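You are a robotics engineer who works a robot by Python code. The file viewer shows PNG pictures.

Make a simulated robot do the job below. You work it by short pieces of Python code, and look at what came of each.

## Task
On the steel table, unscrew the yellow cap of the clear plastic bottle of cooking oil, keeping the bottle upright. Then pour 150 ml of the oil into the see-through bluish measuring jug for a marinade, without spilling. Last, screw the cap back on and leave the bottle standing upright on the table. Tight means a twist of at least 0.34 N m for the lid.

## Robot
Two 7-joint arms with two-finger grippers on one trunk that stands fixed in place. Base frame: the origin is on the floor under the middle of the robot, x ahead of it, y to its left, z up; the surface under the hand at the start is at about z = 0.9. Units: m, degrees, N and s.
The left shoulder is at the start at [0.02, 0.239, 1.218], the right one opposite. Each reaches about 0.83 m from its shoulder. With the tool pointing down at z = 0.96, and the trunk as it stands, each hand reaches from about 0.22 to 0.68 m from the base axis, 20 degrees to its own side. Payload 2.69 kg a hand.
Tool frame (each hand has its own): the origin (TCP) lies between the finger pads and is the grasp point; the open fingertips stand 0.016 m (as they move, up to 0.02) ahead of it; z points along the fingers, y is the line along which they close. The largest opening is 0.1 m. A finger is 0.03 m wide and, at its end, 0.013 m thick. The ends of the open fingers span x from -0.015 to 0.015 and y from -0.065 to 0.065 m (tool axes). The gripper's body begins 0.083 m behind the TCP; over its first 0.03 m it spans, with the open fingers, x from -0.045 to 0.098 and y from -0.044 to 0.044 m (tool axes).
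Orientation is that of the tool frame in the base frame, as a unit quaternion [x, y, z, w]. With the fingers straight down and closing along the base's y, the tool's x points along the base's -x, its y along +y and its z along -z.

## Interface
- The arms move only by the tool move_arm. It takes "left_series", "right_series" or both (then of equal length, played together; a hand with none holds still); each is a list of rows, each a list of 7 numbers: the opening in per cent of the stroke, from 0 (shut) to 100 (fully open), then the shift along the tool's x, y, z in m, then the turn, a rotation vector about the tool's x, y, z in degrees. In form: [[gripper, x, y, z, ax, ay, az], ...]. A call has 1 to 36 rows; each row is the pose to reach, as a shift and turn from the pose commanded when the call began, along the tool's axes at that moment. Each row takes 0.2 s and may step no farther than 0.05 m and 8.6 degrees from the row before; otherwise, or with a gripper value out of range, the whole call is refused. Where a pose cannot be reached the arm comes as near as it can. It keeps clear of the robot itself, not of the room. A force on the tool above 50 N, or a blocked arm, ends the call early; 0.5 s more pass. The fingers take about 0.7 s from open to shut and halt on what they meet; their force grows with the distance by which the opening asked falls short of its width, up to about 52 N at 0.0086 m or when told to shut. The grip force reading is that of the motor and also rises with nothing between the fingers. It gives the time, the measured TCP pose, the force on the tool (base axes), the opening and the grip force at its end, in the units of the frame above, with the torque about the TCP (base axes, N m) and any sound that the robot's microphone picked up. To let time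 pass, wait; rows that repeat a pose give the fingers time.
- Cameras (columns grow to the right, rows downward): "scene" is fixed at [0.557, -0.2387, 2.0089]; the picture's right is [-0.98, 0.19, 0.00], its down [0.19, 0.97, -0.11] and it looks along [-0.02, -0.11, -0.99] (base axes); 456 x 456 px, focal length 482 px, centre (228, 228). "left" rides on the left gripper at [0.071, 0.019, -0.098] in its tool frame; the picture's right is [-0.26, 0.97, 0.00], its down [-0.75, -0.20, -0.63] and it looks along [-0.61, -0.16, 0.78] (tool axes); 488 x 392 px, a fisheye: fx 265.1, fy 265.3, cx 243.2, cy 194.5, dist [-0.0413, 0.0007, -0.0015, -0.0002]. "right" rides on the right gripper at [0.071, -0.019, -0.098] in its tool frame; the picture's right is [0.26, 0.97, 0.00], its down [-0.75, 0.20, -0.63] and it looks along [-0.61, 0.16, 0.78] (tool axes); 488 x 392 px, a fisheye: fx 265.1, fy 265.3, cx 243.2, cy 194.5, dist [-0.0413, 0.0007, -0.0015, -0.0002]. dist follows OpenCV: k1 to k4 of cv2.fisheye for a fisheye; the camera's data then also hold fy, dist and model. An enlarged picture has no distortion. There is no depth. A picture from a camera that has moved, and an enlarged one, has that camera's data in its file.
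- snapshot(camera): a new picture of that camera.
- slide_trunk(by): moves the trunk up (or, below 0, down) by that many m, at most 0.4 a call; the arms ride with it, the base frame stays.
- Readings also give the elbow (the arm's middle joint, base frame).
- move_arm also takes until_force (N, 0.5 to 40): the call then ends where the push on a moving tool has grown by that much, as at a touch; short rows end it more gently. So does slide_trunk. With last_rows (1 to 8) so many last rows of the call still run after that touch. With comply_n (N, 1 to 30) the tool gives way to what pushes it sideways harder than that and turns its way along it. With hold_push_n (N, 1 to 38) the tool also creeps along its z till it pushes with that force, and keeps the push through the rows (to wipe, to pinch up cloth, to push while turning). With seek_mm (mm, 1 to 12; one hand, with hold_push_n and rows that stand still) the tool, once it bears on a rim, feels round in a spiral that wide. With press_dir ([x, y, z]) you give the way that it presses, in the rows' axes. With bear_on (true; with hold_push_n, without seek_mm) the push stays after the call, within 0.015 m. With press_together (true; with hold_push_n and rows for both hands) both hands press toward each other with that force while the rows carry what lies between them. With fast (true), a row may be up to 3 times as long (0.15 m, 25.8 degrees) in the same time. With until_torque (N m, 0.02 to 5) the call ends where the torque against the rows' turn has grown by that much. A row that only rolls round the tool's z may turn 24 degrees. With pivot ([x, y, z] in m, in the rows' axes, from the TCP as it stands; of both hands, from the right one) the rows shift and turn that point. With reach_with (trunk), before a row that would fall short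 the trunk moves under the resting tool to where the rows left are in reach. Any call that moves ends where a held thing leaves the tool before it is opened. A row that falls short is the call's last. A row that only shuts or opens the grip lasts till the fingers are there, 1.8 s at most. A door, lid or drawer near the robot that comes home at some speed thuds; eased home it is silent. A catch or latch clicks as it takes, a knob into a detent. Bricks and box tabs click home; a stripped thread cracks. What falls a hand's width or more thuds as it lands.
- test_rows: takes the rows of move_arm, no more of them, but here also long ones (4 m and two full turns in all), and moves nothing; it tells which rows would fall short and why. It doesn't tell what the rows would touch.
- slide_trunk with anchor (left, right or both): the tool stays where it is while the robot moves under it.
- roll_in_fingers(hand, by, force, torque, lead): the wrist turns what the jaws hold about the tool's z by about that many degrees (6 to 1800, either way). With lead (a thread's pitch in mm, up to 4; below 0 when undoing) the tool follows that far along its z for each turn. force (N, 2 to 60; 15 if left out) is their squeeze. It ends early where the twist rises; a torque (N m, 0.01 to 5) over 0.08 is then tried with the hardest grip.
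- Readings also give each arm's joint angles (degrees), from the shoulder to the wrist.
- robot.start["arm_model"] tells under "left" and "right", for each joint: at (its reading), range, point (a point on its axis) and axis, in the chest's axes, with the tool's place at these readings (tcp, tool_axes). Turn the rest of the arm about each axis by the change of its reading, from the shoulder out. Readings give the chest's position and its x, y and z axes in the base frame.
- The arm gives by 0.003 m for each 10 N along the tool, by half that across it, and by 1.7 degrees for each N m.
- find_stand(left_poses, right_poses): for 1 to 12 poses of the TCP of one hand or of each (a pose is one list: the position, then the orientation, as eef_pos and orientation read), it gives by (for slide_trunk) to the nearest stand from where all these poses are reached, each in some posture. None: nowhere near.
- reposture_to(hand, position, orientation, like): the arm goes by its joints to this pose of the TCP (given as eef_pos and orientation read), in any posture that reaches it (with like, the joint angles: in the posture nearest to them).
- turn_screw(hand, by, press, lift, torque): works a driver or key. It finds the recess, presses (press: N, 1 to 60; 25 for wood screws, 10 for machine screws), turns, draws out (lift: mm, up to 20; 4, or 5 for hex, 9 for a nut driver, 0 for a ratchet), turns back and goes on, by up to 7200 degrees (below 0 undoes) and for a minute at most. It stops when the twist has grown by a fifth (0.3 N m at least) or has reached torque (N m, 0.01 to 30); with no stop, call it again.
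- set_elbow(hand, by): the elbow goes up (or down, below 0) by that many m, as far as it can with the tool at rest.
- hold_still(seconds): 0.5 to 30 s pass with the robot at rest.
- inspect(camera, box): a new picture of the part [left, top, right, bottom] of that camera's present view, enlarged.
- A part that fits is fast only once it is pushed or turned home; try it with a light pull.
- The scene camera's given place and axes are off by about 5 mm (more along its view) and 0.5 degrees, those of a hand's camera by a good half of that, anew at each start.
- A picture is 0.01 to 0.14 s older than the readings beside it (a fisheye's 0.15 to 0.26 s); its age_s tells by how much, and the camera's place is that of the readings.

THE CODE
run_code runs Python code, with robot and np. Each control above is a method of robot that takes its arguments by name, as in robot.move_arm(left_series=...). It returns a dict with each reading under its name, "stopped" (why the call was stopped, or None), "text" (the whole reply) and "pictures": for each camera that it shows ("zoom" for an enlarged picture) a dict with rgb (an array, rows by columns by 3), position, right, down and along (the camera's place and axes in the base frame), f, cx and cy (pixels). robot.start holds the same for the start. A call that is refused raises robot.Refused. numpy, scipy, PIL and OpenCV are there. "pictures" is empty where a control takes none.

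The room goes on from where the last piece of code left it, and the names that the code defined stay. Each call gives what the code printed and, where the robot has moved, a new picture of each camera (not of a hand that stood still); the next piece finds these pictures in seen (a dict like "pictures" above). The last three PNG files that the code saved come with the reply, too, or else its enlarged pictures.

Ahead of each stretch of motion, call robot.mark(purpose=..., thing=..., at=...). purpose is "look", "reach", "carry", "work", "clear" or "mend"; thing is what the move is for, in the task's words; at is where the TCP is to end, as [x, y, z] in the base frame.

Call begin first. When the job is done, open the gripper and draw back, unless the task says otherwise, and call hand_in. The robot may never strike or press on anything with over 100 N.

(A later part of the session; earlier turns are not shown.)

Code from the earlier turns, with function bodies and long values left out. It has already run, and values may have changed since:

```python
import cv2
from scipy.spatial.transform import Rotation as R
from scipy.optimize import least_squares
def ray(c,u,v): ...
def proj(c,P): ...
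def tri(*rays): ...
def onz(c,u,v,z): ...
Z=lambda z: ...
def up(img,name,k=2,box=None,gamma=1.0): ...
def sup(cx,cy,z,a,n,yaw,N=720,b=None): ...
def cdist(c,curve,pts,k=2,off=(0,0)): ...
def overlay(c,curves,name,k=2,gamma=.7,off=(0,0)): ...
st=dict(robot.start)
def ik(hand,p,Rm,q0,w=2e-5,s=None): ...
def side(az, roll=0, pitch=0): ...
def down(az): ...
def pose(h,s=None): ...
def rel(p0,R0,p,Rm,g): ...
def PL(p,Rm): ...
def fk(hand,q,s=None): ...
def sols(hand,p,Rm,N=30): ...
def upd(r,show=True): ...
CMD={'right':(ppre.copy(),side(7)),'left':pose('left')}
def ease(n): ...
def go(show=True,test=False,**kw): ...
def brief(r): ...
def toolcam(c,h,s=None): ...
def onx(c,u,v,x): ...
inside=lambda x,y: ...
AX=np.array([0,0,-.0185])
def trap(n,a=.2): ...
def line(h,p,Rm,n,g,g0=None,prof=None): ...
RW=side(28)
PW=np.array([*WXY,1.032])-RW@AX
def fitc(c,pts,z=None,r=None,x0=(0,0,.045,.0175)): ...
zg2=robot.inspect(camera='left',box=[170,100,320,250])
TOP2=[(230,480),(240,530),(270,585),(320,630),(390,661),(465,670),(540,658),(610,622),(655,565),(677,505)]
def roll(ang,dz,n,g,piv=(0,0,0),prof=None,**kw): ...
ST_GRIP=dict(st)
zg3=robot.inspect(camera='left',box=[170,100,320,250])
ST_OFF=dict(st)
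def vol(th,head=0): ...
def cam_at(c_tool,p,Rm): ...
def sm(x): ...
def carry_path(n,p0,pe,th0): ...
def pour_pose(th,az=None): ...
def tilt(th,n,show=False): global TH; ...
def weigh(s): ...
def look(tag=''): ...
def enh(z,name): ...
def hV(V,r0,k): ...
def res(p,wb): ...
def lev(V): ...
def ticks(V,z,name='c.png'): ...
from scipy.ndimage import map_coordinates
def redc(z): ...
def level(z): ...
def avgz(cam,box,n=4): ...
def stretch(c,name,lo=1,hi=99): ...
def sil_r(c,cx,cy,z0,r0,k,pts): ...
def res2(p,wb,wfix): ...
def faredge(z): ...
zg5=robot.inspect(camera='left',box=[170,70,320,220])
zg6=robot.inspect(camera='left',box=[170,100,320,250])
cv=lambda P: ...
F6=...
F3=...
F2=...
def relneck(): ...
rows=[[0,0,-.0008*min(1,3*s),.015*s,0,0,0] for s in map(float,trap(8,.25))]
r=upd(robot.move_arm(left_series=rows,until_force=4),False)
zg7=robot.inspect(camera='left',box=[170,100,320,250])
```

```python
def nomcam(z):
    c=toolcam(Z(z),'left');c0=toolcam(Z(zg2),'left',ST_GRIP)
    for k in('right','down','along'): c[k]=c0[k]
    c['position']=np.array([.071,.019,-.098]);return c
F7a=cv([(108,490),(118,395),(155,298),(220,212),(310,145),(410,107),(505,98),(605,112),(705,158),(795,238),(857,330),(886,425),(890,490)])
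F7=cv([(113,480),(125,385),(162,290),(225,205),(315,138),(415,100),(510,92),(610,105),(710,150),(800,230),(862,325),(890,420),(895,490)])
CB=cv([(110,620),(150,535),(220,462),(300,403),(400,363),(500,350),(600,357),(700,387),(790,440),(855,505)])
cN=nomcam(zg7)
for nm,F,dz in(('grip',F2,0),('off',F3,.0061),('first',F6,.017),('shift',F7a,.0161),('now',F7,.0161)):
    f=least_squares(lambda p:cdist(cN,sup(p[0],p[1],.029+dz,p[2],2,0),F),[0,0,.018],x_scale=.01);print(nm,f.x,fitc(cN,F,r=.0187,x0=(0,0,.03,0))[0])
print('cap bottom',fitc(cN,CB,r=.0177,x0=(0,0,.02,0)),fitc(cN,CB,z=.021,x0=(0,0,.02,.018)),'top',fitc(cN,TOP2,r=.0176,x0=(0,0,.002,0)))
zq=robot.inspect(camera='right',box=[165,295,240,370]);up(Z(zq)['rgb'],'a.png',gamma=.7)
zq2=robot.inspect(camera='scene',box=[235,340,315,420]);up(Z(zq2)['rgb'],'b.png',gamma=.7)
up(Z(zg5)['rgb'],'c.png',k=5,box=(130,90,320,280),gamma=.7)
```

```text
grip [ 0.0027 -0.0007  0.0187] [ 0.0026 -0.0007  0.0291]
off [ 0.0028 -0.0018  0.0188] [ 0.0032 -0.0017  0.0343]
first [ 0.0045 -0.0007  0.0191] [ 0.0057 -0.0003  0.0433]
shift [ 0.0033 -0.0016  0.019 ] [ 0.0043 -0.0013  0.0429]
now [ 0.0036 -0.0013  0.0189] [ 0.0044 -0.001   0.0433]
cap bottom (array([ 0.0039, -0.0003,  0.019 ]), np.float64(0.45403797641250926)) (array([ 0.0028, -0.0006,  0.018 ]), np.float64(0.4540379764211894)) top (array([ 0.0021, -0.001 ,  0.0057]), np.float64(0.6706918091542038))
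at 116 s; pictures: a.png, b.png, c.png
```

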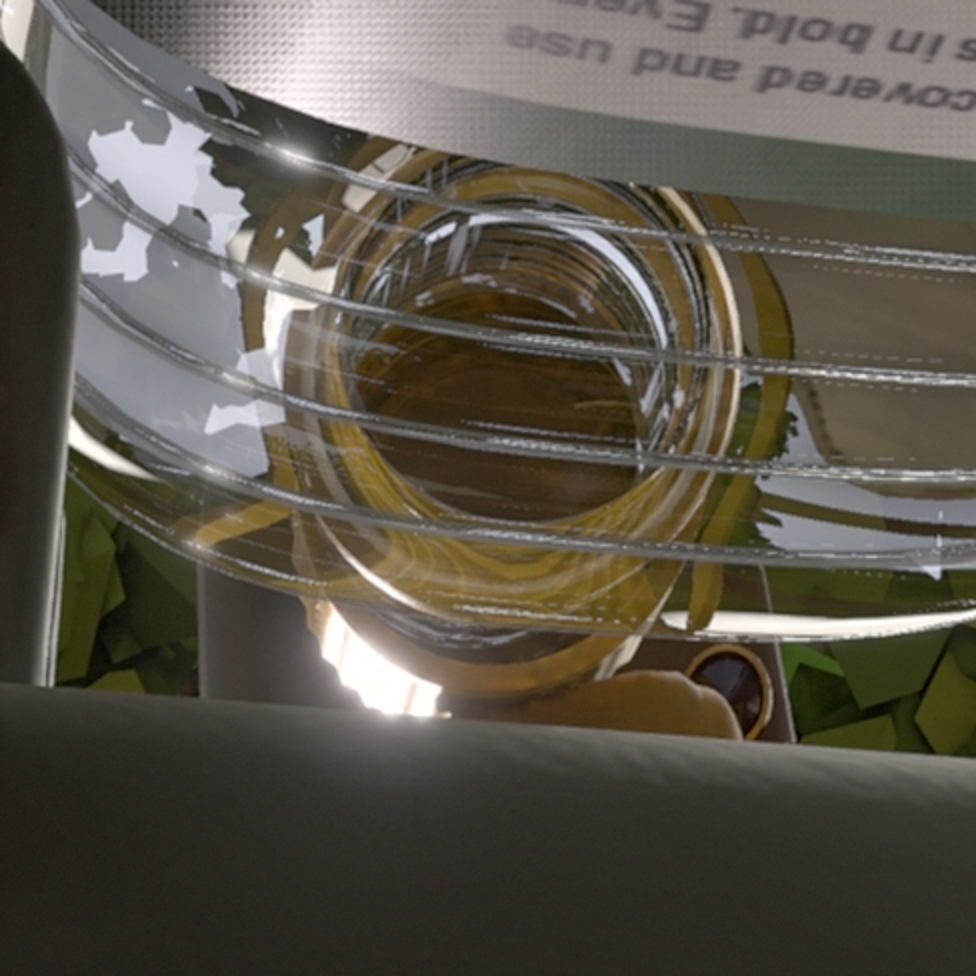

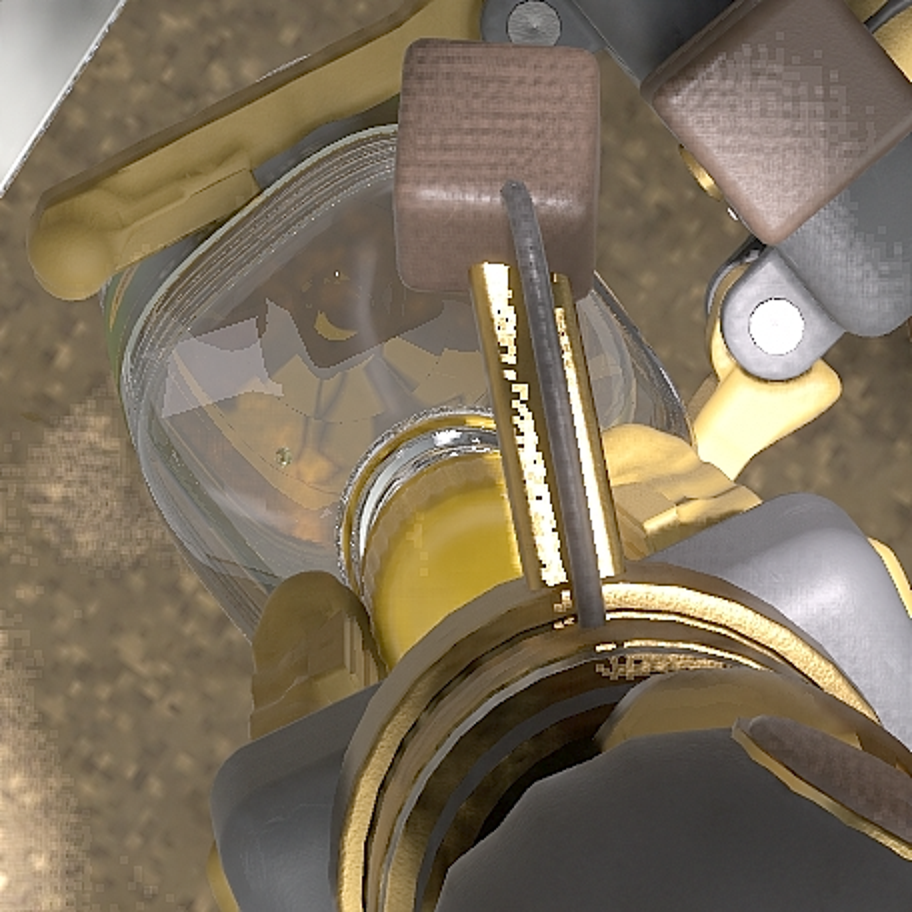

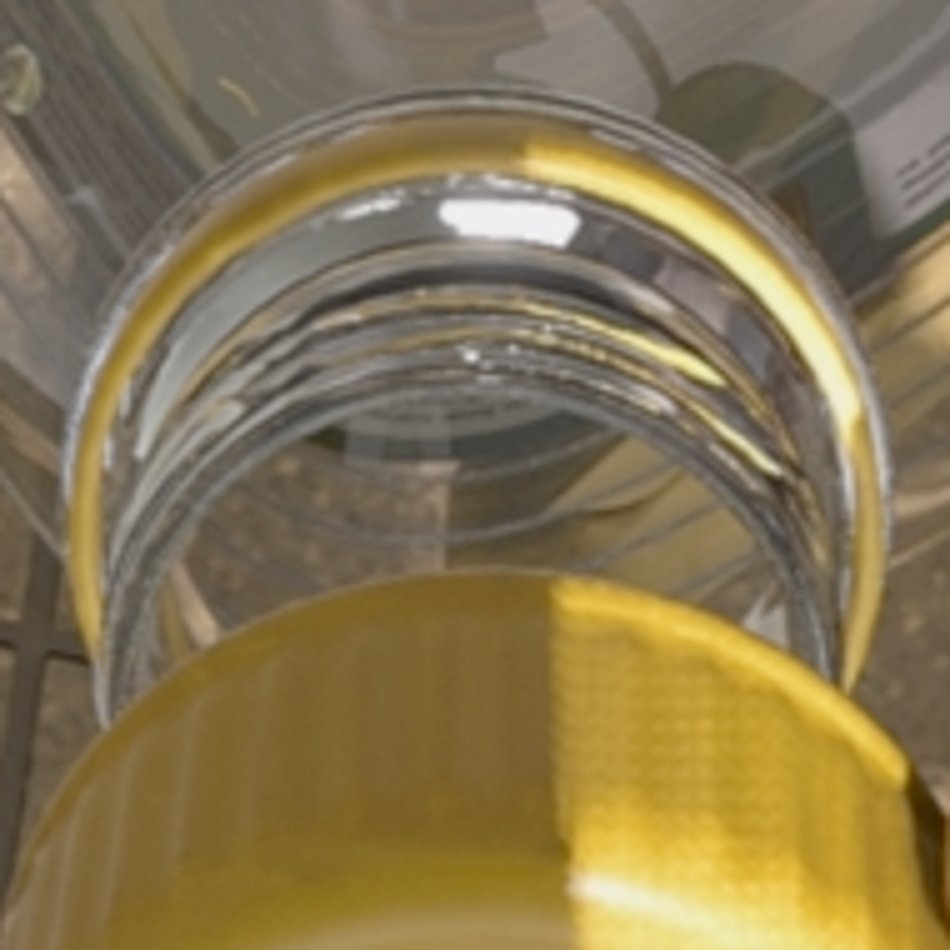

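```python
robot.mark(purpose='mend',thing='yellow cap, onto the neck',at=[.504,-.046,1.194])
r=upd(robot.move_arm(left_series=[[0,.0002,0,-.0015,0,0,0],[0,.001,-.0002,-.003,0,0,0],[0,.002,-.0003,-.003,0,0,0]]),False);brief(r);CMD['left']=pose('left');relneck()
zg7=robot.inspect(camera='left',box=[170,100,320,250]);up(Z(zg7)['rgb'],'a.png',k=4,box=(100,10,350,260),gamma=.7)
```

```text
stopped: None
time: 116.5
left_eef_pos: [0.5056, -0.0469, 1.2057]
left_orientation: [0.782, -0.624, -0.002, 0.001]
left_ft_force: [0.6, 0.2, -0.4]
left_torque: [0.01, 0.0, 0.0]
left_grip_width: 0.0354
left_grasp_force: 51.3
left_joint angles: [137.9, -15.8, 35.9, 54.9, -13.9, -81.9, 141.4]
right_eef_pos: [0.5187, -0.0387, 1.0315]
right_orientation: [-0.159, 0.685, 0.178, 0.688]
right_ft_force: [0.2, 0.0, -6.4]
right_torque: [0.06, -0.07, 0.02]
right_grip_width: 0.0907
right_grasp_force: 50.9
right_joint angles: [90.6, 30.0, 52.0, 118.7, -34.2, 71.4, -53.7]
left joints allow a turn about the tool's z of: [330.0, 0.0]
chest position: [0.0225, -0.0004, 1.2197]
neck [0.0039 0.0038 0.0165] [-0.0251 -0.0078  0.9997] F [-0.0611 -0.631   0.3976]
at 117 s; pictures: scene, right, a.png
```

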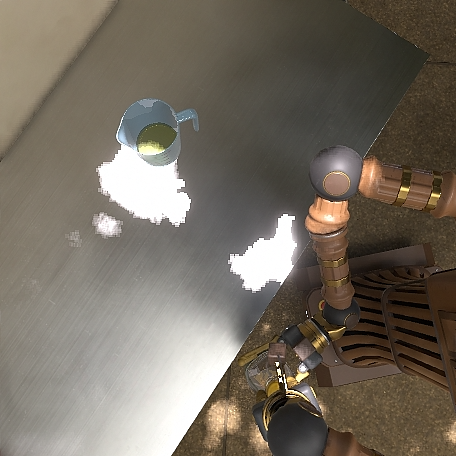

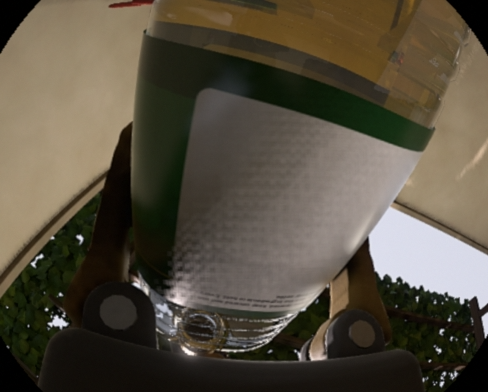

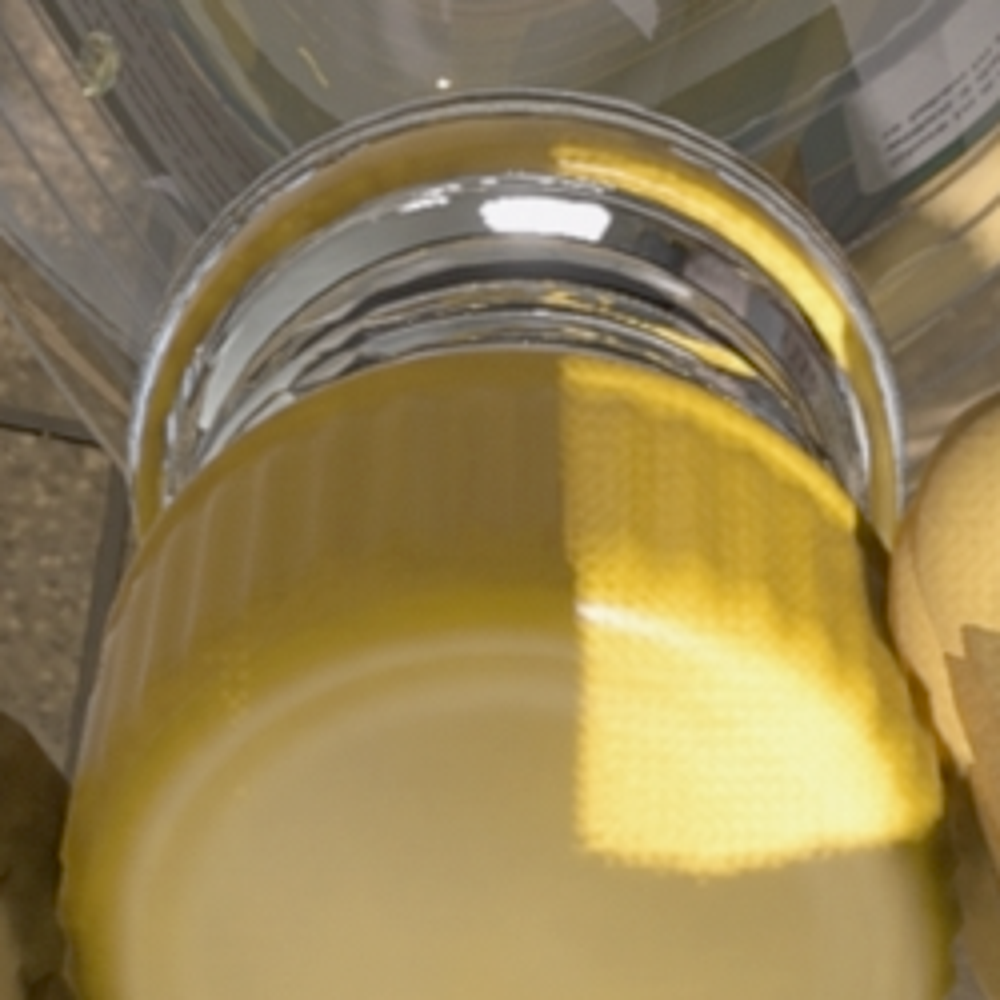

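```python
def flange(z,p0,r=.0187):
    # refine the outer edge of the neck flange along radial profiles
    im=cv2.GaussianBlur(Z(z)['rgb'].astype(np.float32),(0,0),.6);yel=(im[...,0]-im[...,2])/(im[...,0]+im[...,2]+20)
    p=np.array(p0,float);ang=np.radians(np.linspace(-75,95,60))
    for it in range(3):
        pts=[]
        for a in ang:
            rs=r+np.linspace(-.0022,.0008,61);q=proj(cN,np.c_[p[0]+rs*np.cos(a),p[1]+rs*np.sin(a),np.full(61,p[2])])
            g=-np.gradient(map_coordinates(yel,(q-.5)[:,::-1].T,order=3));pts.append(q[g.argmax()]*2)
        f=least_squares(lambda x:cdist(cN,sup(*x,.018,2,0),pts),p-[0,0,.002],x_scale=.01,loss='soft_l1',f_scale=.3);p=f.x+[0,0,.001]
    return f.x,np.median(np.abs(f.fun))
F8=cv([(129,470),(140,375),(178,282),(240,200),(330,132),(430,96),(525,88),(625,101),(725,146),(812,225),(875,320),(903,415),(907,485)])
p8=fitc(cN,F8,r=.0187,x0=(0,0,.03,0))[0];print(p8)
print(flange(zg2,[.0026,-.0007,.0291]),flange(zg3,[.0032,-.0017,.0343]),flange(zg6,[.0057,-.0003,.0433]),flange(zg7,p8),sep='\n')
```

```text
[ 0.0042 -0.0004  0.0439]
(array([ 0.0029, -0.0006,  0.027 ]), np.float64(0.624616400870882))
(array([ 0.0024, -0.0019,  0.0349]), np.float64(0.5703001136775108))
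(array([ 0.005 , -0.0005,  0.0435]), np.float64(0.9300947607158232))
(array([ 0.0031, -0.0007,  0.0455]), np.float64(1.0490404572165666))
at 117 s; pictures: none, as the robot has not moved
```

```python
m4=avgz('scene',[258,368,298,408],3);up(m4['rgb'],'a.png',gamma=.7)
m5=avgz('right',[172,315,228,371],2);up(m5['rgb'],'b.png',gamma=.6)
```

```text
at 117 s; pictures: a.png, b.png
```

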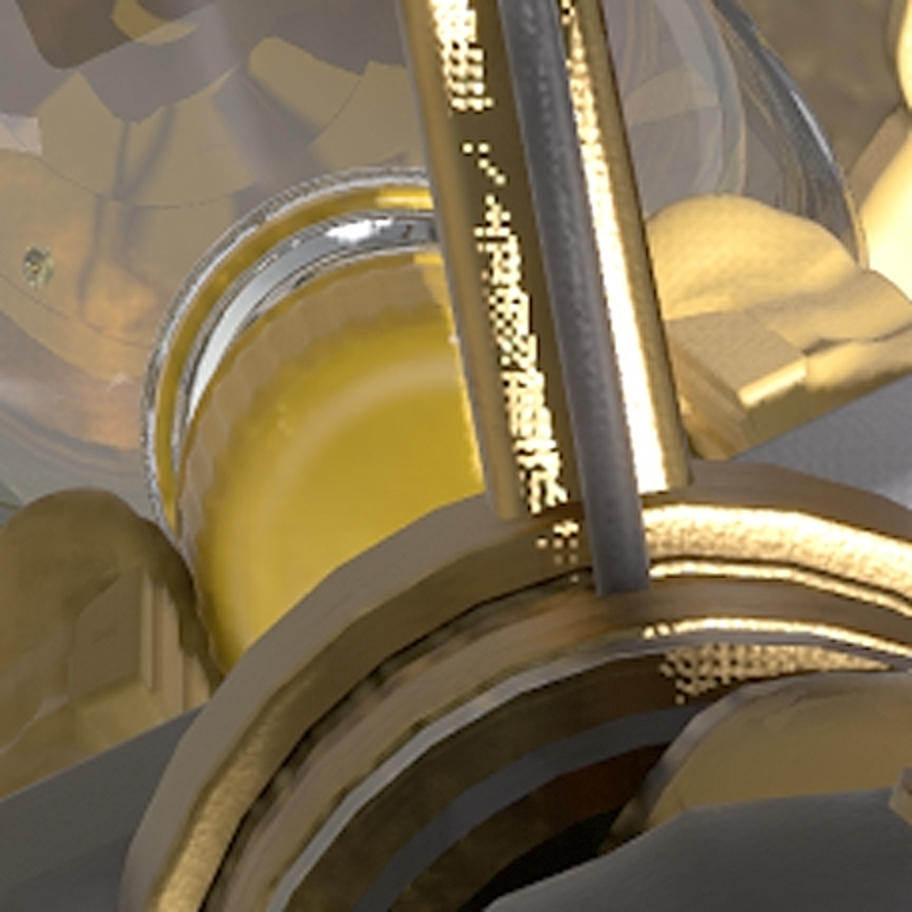

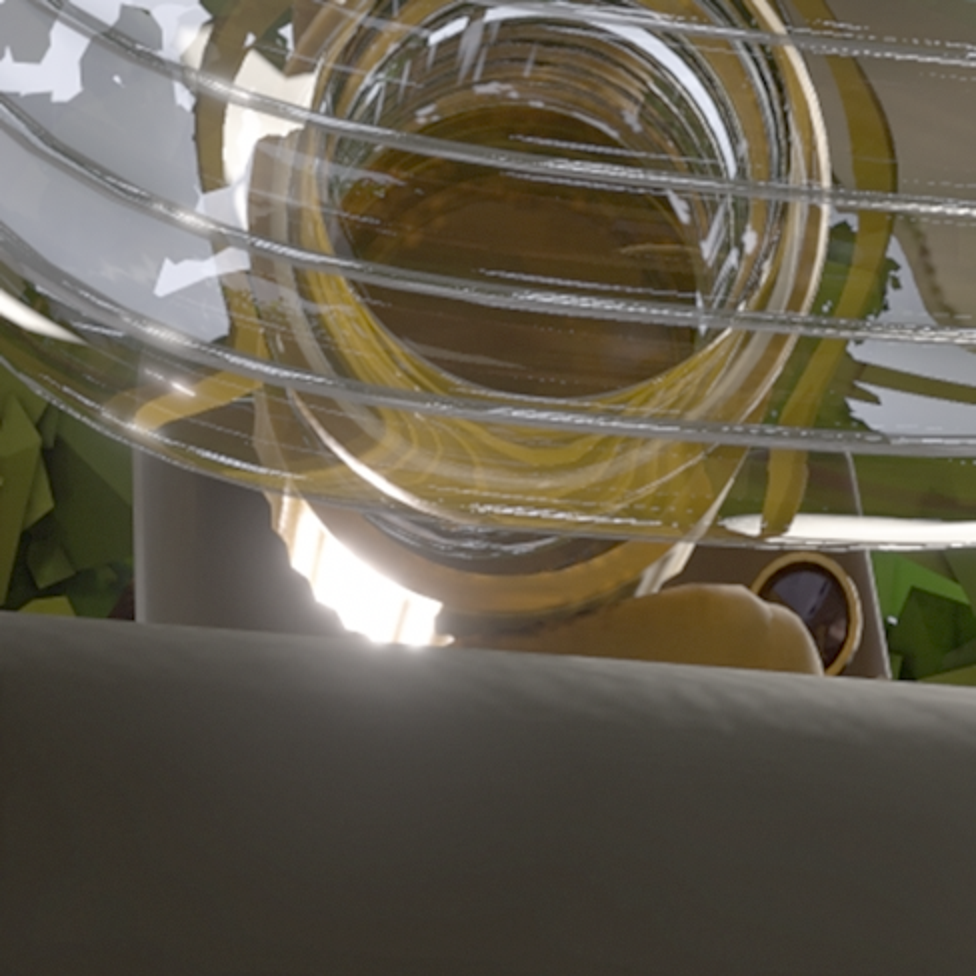

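```python
def fxy(c,pts,z,r):
    f=least_squares(lambda p:cdist(c,sup(p[0],p[1],z,r,2,0),pts),onz(c,*pts_c,z)[:2],x_scale=.01);return f.x,np.std(f.fun)
A=pose('left')[1];zc_=1.185
pts_c=(205,220)
a=fxy(m4,[(143,470),(141,410),(155,340),(190,272),(240,220),(300,185),(360,169),(425,167)],zc_-.0235,.0187)
pts_c=(215,250)
b=fxy(m4,[(177,520),(180,460),(198,398),(235,338),(285,290),(345,260),(410,250)],zc_,.0179)
print(a,b,A.T@np.r_[a[0]-b[0],0])
pts_c=(250,190)
a=fxy(m5,[(365,515),(400,538),(440,552),(490,557),(530,553),(565,540)],zc_-.001,.0148);b=fxy(m5,[(355,515),(400,548),(450,567),(510,573),(560,566),(615,545)],zc_,.0162)
print(a,b,A.T@np.r_[a[0]-b[0],0])
```

```text
(array([ 0.5121, -0.0514]), np.float64(0.7855205788726348)) (array([ 0.5122, -0.0508]), np.float64(0.35621143637530617)) [ 0.0006  0.0002 -0.    ]
(array([ 0.5023, -0.0505]), np.float64(0.23793554427778152)) (array([ 0.5024, -0.049 ]), np.float64(0.4750775334636579)) [ 0.0014  0.0005 -0.    ]
at 117 s; pictures: none, as the robot has not moved
```

```python
rows=[[0,.0013,.0004,z,0,0,0] for z in(0,.0004,.0012,.0022,.0034,.005,.007,.009,.011,.0125,.014,.015,.016)]
r=upd(robot.move_arm(left_series=rows,until_force=4),False);brief(r);CMD['left']=pose('left');relneck()
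zg7=robot.inspect(camera='left',box=[170,100,320,250]);up(Z(zg7)['rgb'],'a.png',k=4,box=(100,10,350,260),gamma=.7)
m5=avgz('right',[172,315,228,371],1);up(m5['rgb'],'b.png',gamma=.6)
```

```text
stopped: None
time: 119.3
left_eef_pos: [0.5056, -0.0454, 1.193]
left_orientation: [0.782, -0.624, -0.002, -0.001]
left_ft_force: [0.6, -0.3, 4.0]
left_torque: [0.1, -0.05, 0.01]
left_grip_width: 0.0354
left_grasp_force: 51.2
left_joint angles: [136.9, -15.0, 37.3, 56.8, -16.3, -79.9, 142.8]
right_eef_pos: [0.5197, -0.0374, 1.0301]
right_orientation: [-0.161, 0.686, 0.177, 0.687]
right_ft_force: [-0.8, -0.2, -9.1]
right_torque: [-0.02, -0.06, 0.03]
right_grip_width: 0.0907
right_grasp_force: 51.1
right_joint angles: [90.6, 30.0, 52.0, 118.7, -34.1, 71.3, -53.8]
left joints allow a turn about the tool's z of: [330.0, -10.0]
chest position: [0.0221, 0.0, 1.2195]
neck [0.0037 0.0025 0.0051] [-0.0183 -0.0019  0.9998] F [ 0.4082 -0.5147 -4.0023]
at 119 s; pictures: scene, right, left, a.png, b.png
```

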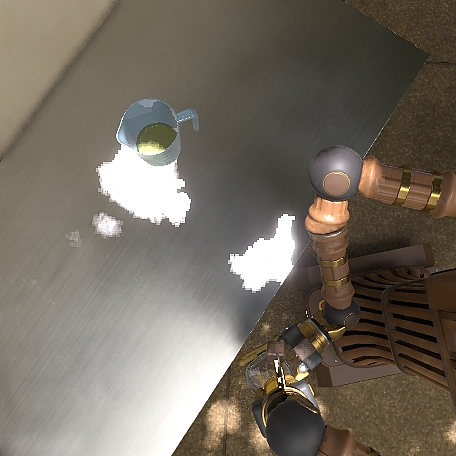

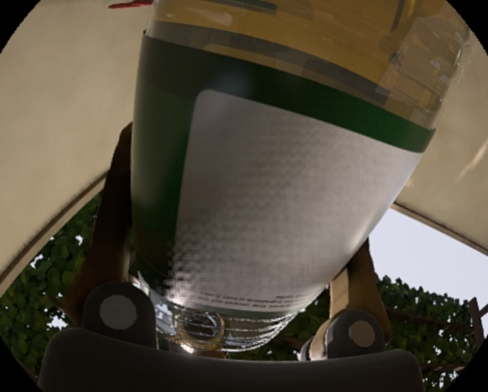

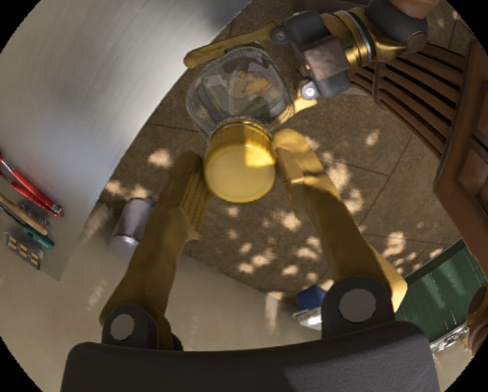

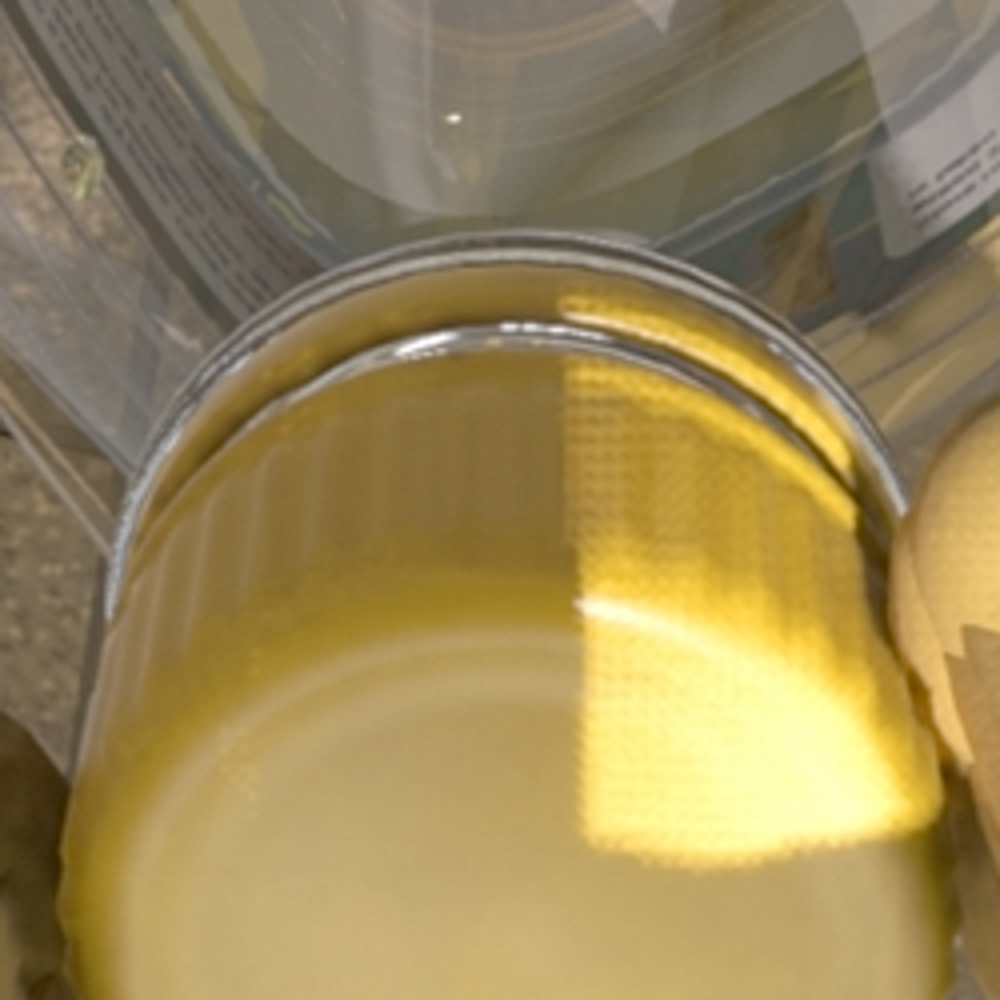

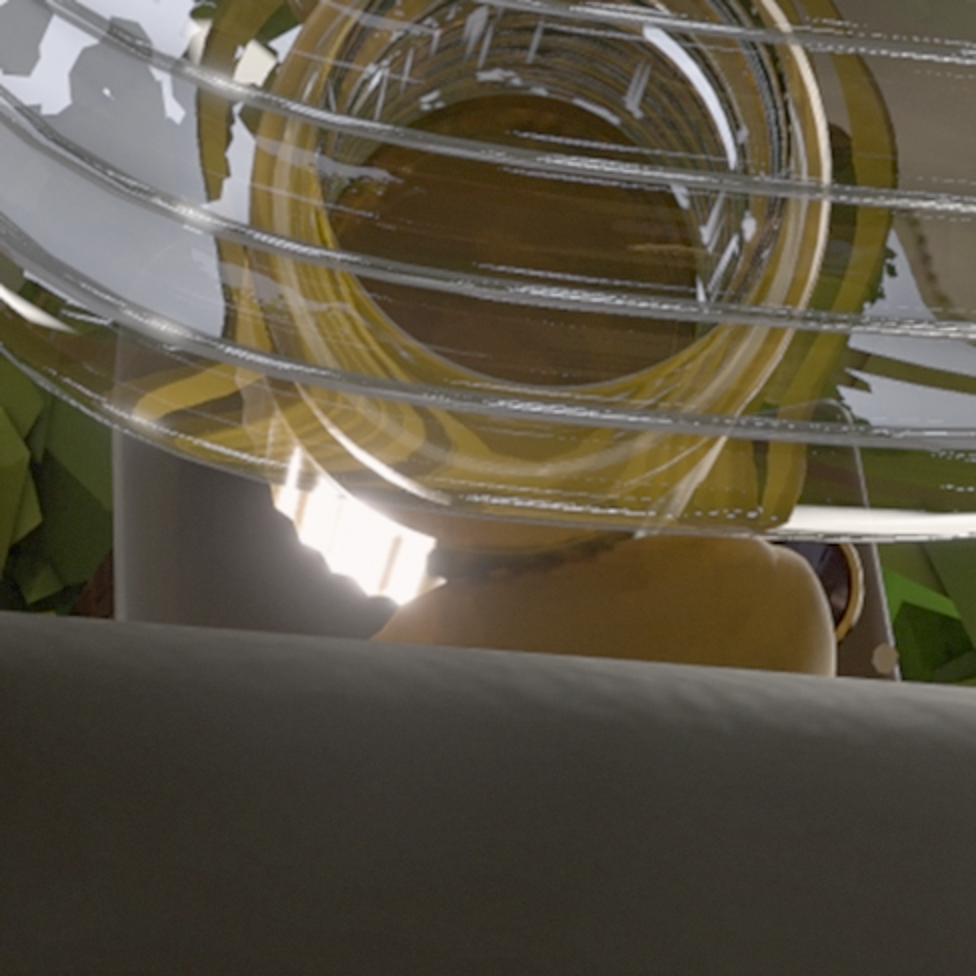

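```python
steps=[4,9,14,18,20,20,20,20,20,20,19,16,12,9,7,5]+[4]*20
tot=float(sum(steps));prof=np.cumsum(steps)/tot;print(tot)
yaw0=pose('left')[1].copy()
print(robot.test_rows(left_series=[[0,0,0,.002*k/16,0,0,tot*k/16] for k in range(1,17)])['text'])
robot.mark(purpose='work',thing='yellow cap',at=list(map(float,pose('left')[0]-[0,0,.0025])))
r=roll(tot,.002,36,0,piv=(.002,0,0),prof=prof,until_torque=.5);relneck()
print('turned',R.from_matrix(yaw0.T@pose('left')[1]).as_rotvec(degrees=True)[2]%360)
zg8=robot.inspect(camera='left',box=[170,100,320,250]);up(np.hstack([Z(zg2)['rgb'],Z(zg8)['rgb']]),'a.png',k=1.5,gamma=.7)
```

```text
313.0
every row is in reach
stopped: stopped in row 24 (left hand): the torque grew by the amount asked; the commanded pose is now the measured one
time: 125.2
left_eef_pos: [0.5046, -0.0492, 1.1903]
left_orientation: [0.982, 0.188, -0.006, -0.007]
left_ft_force: [0.6, 0.5, 3.4]
left_torque: [0.07, -0.03, 0.07]
left_grip_width: 0.0354
left_grasp_force: 51.2
left_joint angles: [120.0, -4.8, 74.0, 55.5, -55.8, -93.3, -101.5]
right_eef_pos: [0.5215, -0.0389, 1.0306]
right_orientation: [-0.158, 0.687, 0.17, 0.688]
right_ft_force: [-0.4, 1.1, -8.7]
right_torque: [-0.04, -0.13, -0.05]
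right_grip_width: 0.0907
right_grasp_force: 51.3
right_joint angles: [90.6, 29.7, 52.1, 118.8, -33.3, 72.2, -54.4]
left joints allow a turn about the tool's z of: [70.0, -250.0]
chest position: [0.022, 0.0, 1.22]
stopped in row 24 (left hand): the torque grew by the amount asked; the commanded pose is now the measured one
neck [0.0005 0.001  0.0018] [ 0.013  -0.0006  0.9999] F [ 0.7111 -0.2975 -3.4023]
turned 261.1506709692431
at 125 s; pictures: scene, left, a.png
```

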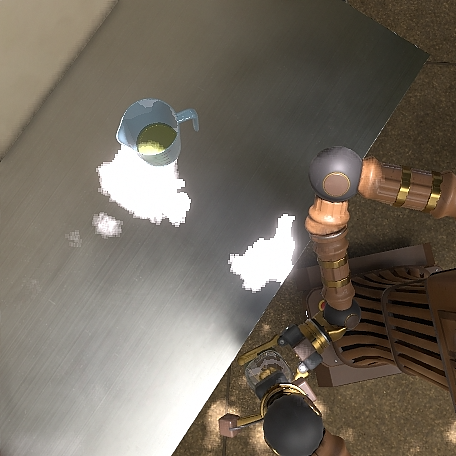

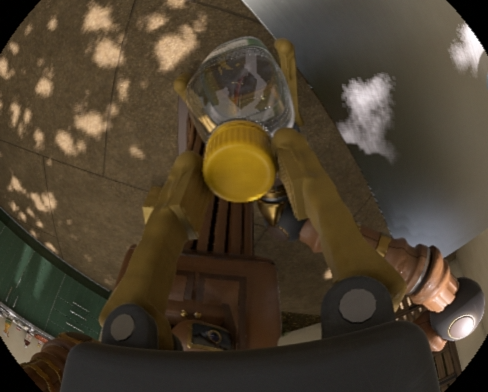

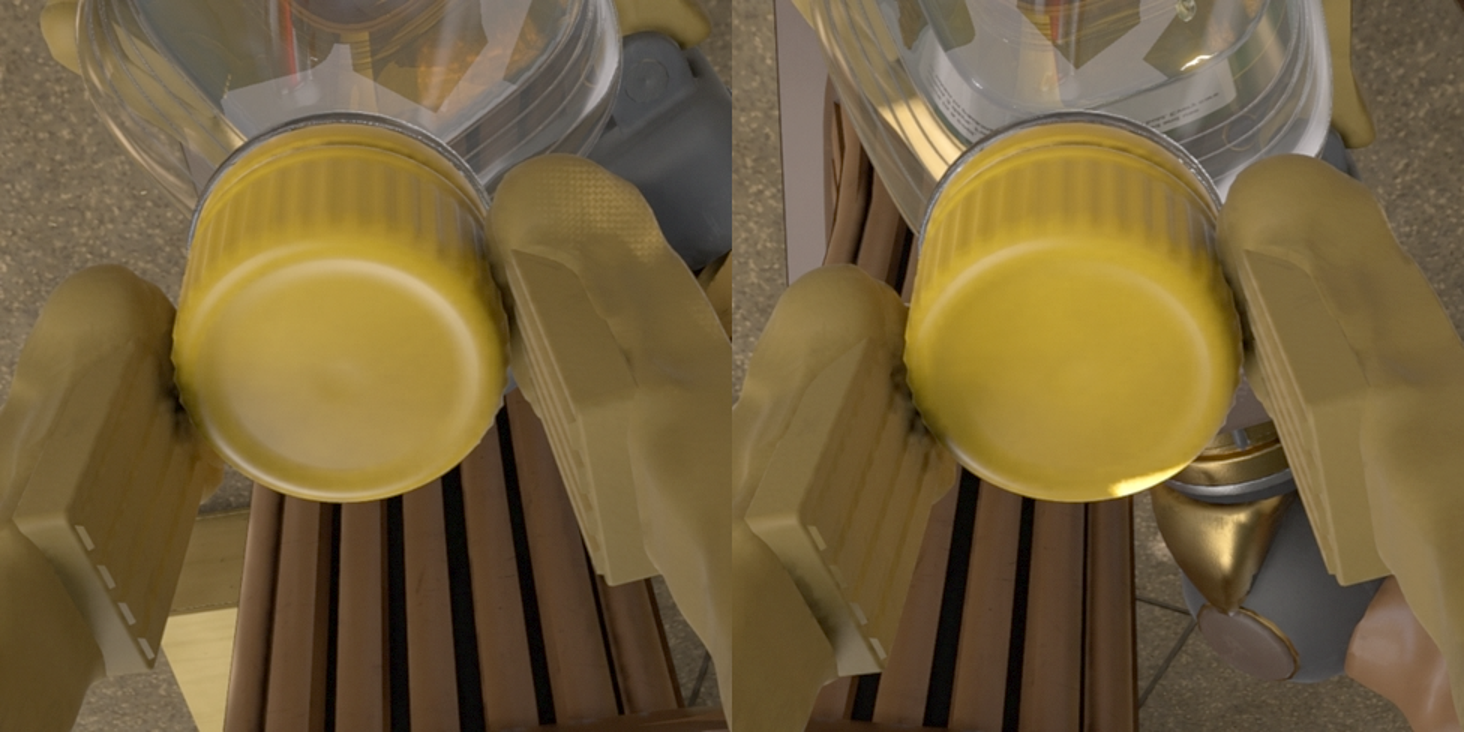

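```python
yaw1=pose('left')[1].copy()
r=roll(2.5,-.0005,4,0,piv=(.002,0,0),prof=[.4,.8,1,1],until_torque=.75);relneck()
print('turned',R.from_matrix(yaw1.T@pose('left')[1]).as_rotvec(degrees=True)[2])
```

```text
stopped: None
time: 126.1
left_eef_pos: [0.5052, -0.0493, 1.1902]
left_orientation: [0.984, 0.177, -0.005, -0.004]
left_ft_force: [0.9, -0.8, 2.7]
left_torque: [-0.02, -0.04, 0.36]
left_grip_width: 0.0354
left_grasp_force: 50.5
left_joint angles: [120.0, -4.4, 74.0, 56.0, -55.8, -93.0, -102.5]
right_eef_pos: [0.5219, -0.0394, 1.0305]
right_orientation: [-0.154, 0.689, 0.164, 0.689]
right_ft_force: [-1.2, 2.1, -8.1]
right_torque: [-0.14, -0.15, -0.46]
right_grip_width: 0.0907
right_grasp_force: 51.0
right_joint angles: [90.5, 29.3, 52.2, 118.8, -32.4, 73.3, -55.2]
left joints allow a turn about the tool's z of: [60.0, -260.0]
chest position: [0.0221, 0.0001, 1.2199]
neck [0.0004 0.0006 0.0018] [ 0.0102 -0.0044  0.9999] F [ 0.542   1.0374 -2.7148]
turned 1.282592058953733
at 126 s; pictures: scene
```

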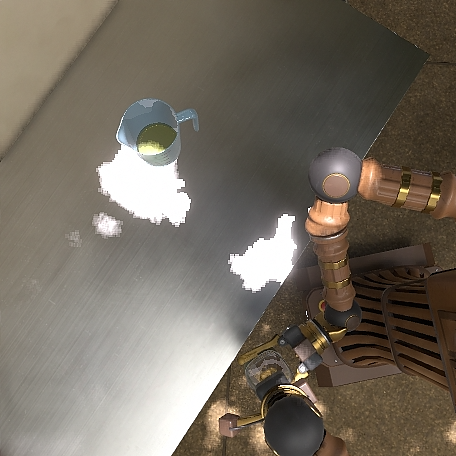

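```python
r=roll(1.5,-.0005,3,0,piv=(.002,0,0),prof=[.5,1,1],until_torque=.4);relneck()
print('turned',R.from_matrix(yaw1.T@pose('left')[1]).as_rotvec(degrees=True)[2])
```

```text
stopped: None
time: 126.8
left_eef_pos: [0.5055, -0.049, 1.1903]
left_orientation: [0.986, 0.168, -0.005, -0.003]
left_ft_force: [1.5, -2.2, 0.8]
left_torque: [-0.1, -0.04, 0.58]
left_grip_width: 0.0354
left_grasp_force: 51.2
left_joint angles: [119.9, -4.3, 74.1, 56.0, -55.9, -93.0, -103.7]
right_eef_pos: [0.5203, -0.0395, 1.0312]
right_orientation: [-0.154, 0.689, 0.162, 0.689]
right_ft_force: [0.6, 2.0, -7.0]
right_torque: [-0.21, -0.1, -0.58]
right_grip_width: 0.0907
right_grasp_force: 51.0
right_joint angles: [90.5, 29.2, 52.3, 118.9, -32.1, 73.5, -55.4]
left joints allow a turn about the tool's z of: [60.0, -260.0]
chest position: [0.0221, 0.0, 1.22]
neck [-0.0015 -0.0002  0.0012] [ 0.0101 -0.0037  0.9999] F [ 0.6796  2.5664 -0.8256]
turned 2.338625949410012
at 127 s; pictures: scene, right
```

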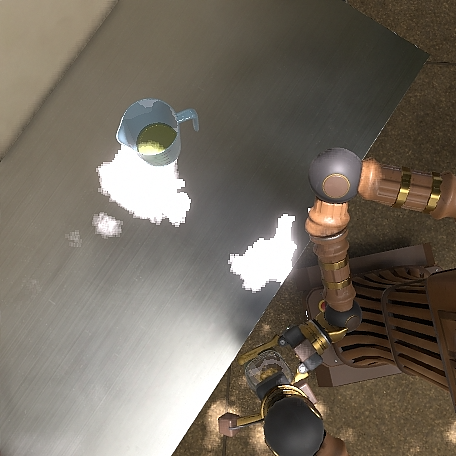

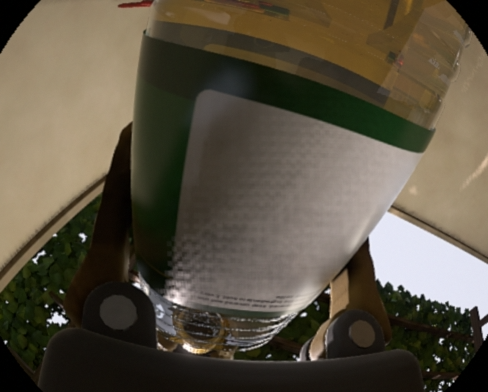

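```python
p0,R0=CMD['left'];pend=np.array([.45,.02,1.28])
rows=[(p0,R0,60)]
for t in np.arange(1,10)/9:
    p=p0+(pend-p0)*np.array([sm((t-.3)/.7),sm((t-.3)/.7),sm(t/.85)]);rows.append((p,R0,60+40*sm(t)))
robot.mark(purpose='clear',thing='yellow cap',at=list(map(float,pend)))
r=go(left=rows)
print(R.from_matrix(RW.T@pose('right')[1]).as_rotvec(degrees=True),pose('right')[0]-PW)
```

```text
stopped: None
time: 129.8
left_eef_pos: [0.4488, 0.0195, 1.2791]
left_orientation: [0.988, 0.157, -0.003, -0.004]
left_ft_force: [0.5, -0.4, -0.1]
left_torque: [0.02, 0.03, 0.0]
left_grip_width: 0.0984
left_grasp_force: 0.1
left_joint angles: [131.2, 9.8, 78.3, 72.9, -50.9, -98.7, -100.2]
right_eef_pos: [0.5201, -0.0395, 1.0317]
right_orientation: [-0.156, 0.687, 0.171, 0.688]
right_ft_force: [0.0, -0.1, -5.1]
right_torque: [0.05, -0.09, -0.02]
right_grip_width: 0.0907
right_grasp_force: 51.3
right_joint angles: [90.6, 29.7, 52.1, 118.7, -33.2, 72.3, -54.4]
left joints allow a turn about the tool's z of: [70.0, -310.0]
chest position: [0.0218, 0.0008, 1.2207]
[ 1.245  -0.3729  1.1604] [-0.0012 -0.0032 -0.0003]
at 130 s; pictures: scene, right, left
```

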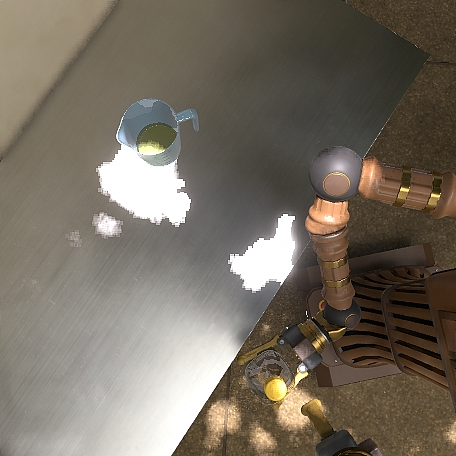

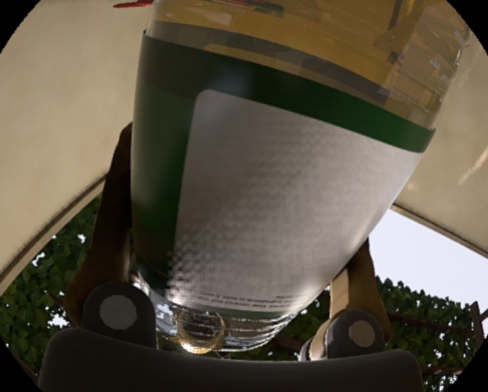

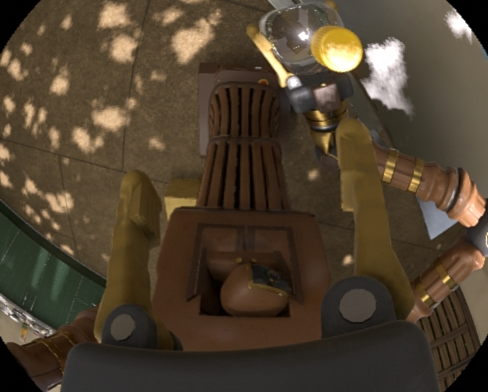

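```python
CMD['right']=pose('right');RF=side(7);PF=np.array([.722,-.160,1.028])-RF@AX
n=16;rows=line('right',PF,RF,n,0)
rows=[(p+[0,0,.02*np.sin(np.pi*(i+1)/n)],Rm,g) for i,(p,Rm,g) in enumerate(rows)]
robot.mark(purpose='carry',thing='bottle of cooking oil',at=[float(PF[0]),float(PF[1]),1.02])
r=go(right=rows);err=R.from_matrix(RF.T@pose('right')[1]).as_rotvec(degrees=True);print(err)
if not r['stopped'] and np.linalg.norm(err[1:])<1.0:
    r=go(right=line('right',PF-[0,0,.012],RF,7,0,prof=np.cumsum([.2,.2,.16,.12,.11,.11,.1])),until_force=4.5)
```

```text
stopped: None
time: 134.1
left_eef_pos: [0.449, 0.02, 1.2787]
left_orientation: [0.988, 0.156, -0.004, -0.004]
left_ft_force: [0.0, 0.6, -0.2]
left_torque: [0.0, -0.03, 0.02]
left_grip_width: 0.0984
left_grasp_force: 0.1
left_joint angles: [131.3, 9.8, 78.3, 72.7, -50.8, -99.0, -100.3]
right_eef_pos: [0.7403, -0.1583, 1.0269]
right_orientation: [-0.046, 0.705, 0.044, 0.706]
right_ft_force: [-0.6, -0.1, -6.0]
right_torque: [0.02, -0.13, 0.02]
right_grip_width: 0.0907
right_grasp_force: 50.9
right_joint angles: [89.5, 23.3, 54.3, 72.9, -24.4, 50.9, -42.3]
right joints allow a turn about the tool's z of: [290.0, -190.0]
chest position: [0.0215, -0.0012, 1.2184]
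[-0.2993 -0.071  -0.1667]
stopped: stopped in row 7 (right hand): the force on the tool changed by as much as was asked; the commanded pose now lies on the row's line, as far along as the tool got
time: 136.1
left_eef_pos: [0.4476, 0.0211, 1.2764]
left_orientation: [0.988, 0.156, -0.004, -0.004]
left_ft_force: [0.3, -0.5, 0.0]
left_torque: [0.03, 0.03, 0.03]
left_grip_width: 0.0984
left_grasp_force: 0.1
left_joint angles: [131.3, 9.9, 78.3, 72.9, -50.8, -98.9, -100.2]
right_eef_pos: [0.742, -0.1575, 1.0193]
right_orientation: [-0.045, 0.705, 0.044, 0.707]
right_ft_force: [0.5, -1.4, -4.4]
right_torque: [0.0, -0.07, 0.01]
right_grip_width: 0.0907
right_grasp_force: 50.9
right_joint angles: [88.7, 22.7, 54.1, 71.8, -24.9, 50.9, -41.6]
right joints allow a turn about the tool's z of: [290.0, -190.0]
chest position: [0.0212, -0.0012, 1.2183]
stopped in row 7 (right hand): the force on the tool changed by as much as was asked; the commanded pose now lies on the row's line, as far along as the tool got
at 136 s; pictures: scene, right
```

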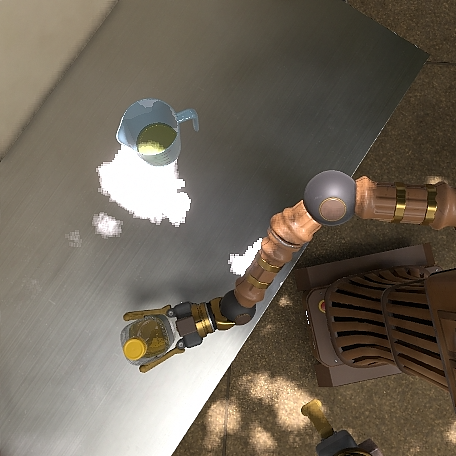

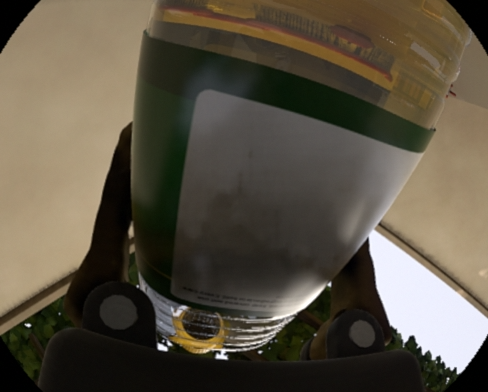

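```python
pr,Rr=pose('right')
rows=[[100,.0005,0,0,0,0,0]]+[[100,float(.0005-.04*sm((s-.35)/.65)),0,float(-.16*s),0,0,0] for s in ease(10)]
robot.mark(purpose='clear',thing='bottle of cooking oil',at=list(map(float,pr+Rr@np.array([-.04,0,-.16]))))
r=upd(robot.move_arm(right_series=rows),False);brief(r)
robot.inspect(camera='right',box=[150,0,330,190]);robot.inspect(camera='scene',box=[85,80,225,240]);robot.inspect(camera='scene',box=[105,295,185,375])
```

```text
stopped: None
time: 139.5
left_eef_pos: [0.4472, 0.0213, 1.2766]
left_orientation: [0.988, 0.156, -0.003, -0.004]
left_ft_force: [0.5, -0.4, -0.1]
left_torque: [-0.01, 0.0, 0.01]
left_grip_width: 0.0984
left_grasp_force: 0.2
left_joint angles: [131.2, 10.1, 78.2, 73.3, -50.9, -98.6, -100.1]
right_eef_pos: [0.5813, -0.1749, 1.061]
right_orientation: [-0.044, 0.705, 0.043, 0.706]
right_ft_force: [-0.5, 0.9, 0.6]
right_torque: [0.01, 0.01, 0.01]
right_grip_width: 0.0999
right_grasp_force: 0.0
right_joint angles: [98.1, 41.2, 49.7, 117.4, -23.8, 74.3, -54.6]
right joints allow a turn about the tool's z of: [290.0, -180.0]
chest position: [0.0192, -0.0007, 1.2196]
at 140 s; pictures: scene, right, 214_zoom.png, 215_zoom.png, 216_zoom.png
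```

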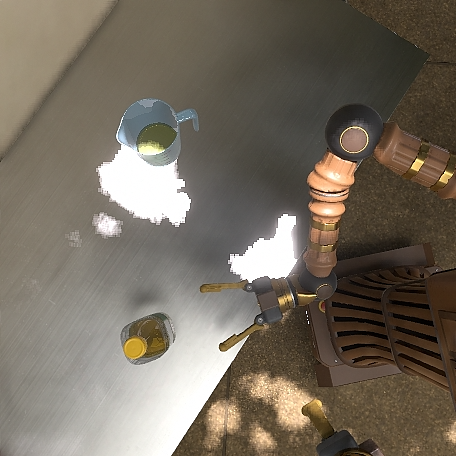

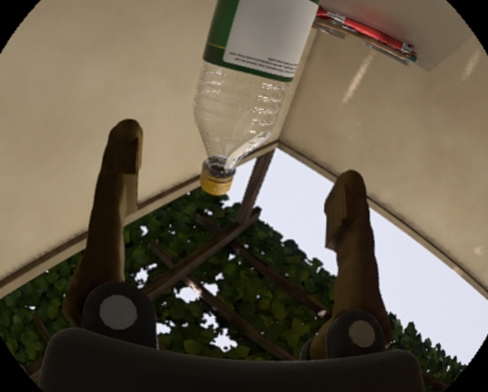

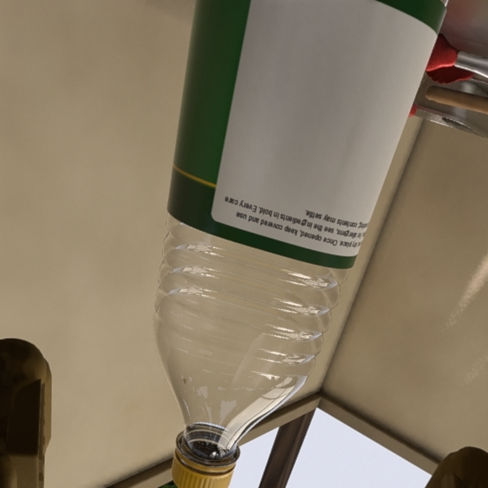

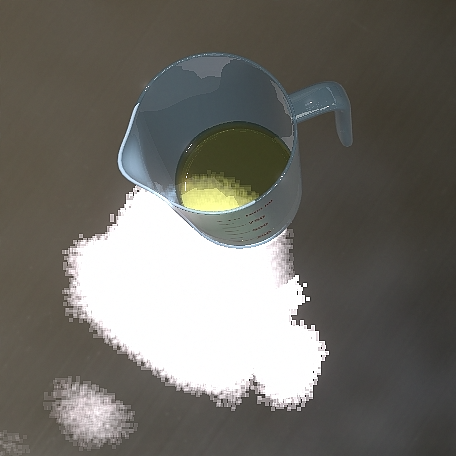

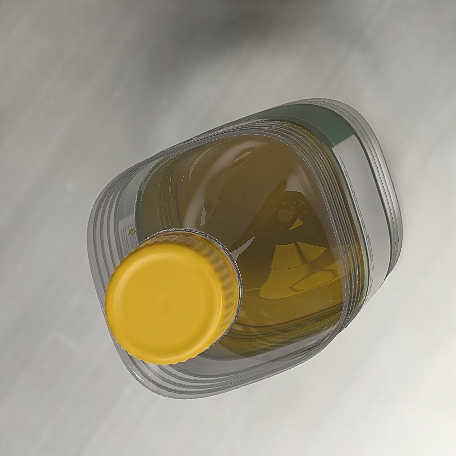

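Request:
hand_in()

```text
Handed in.
```

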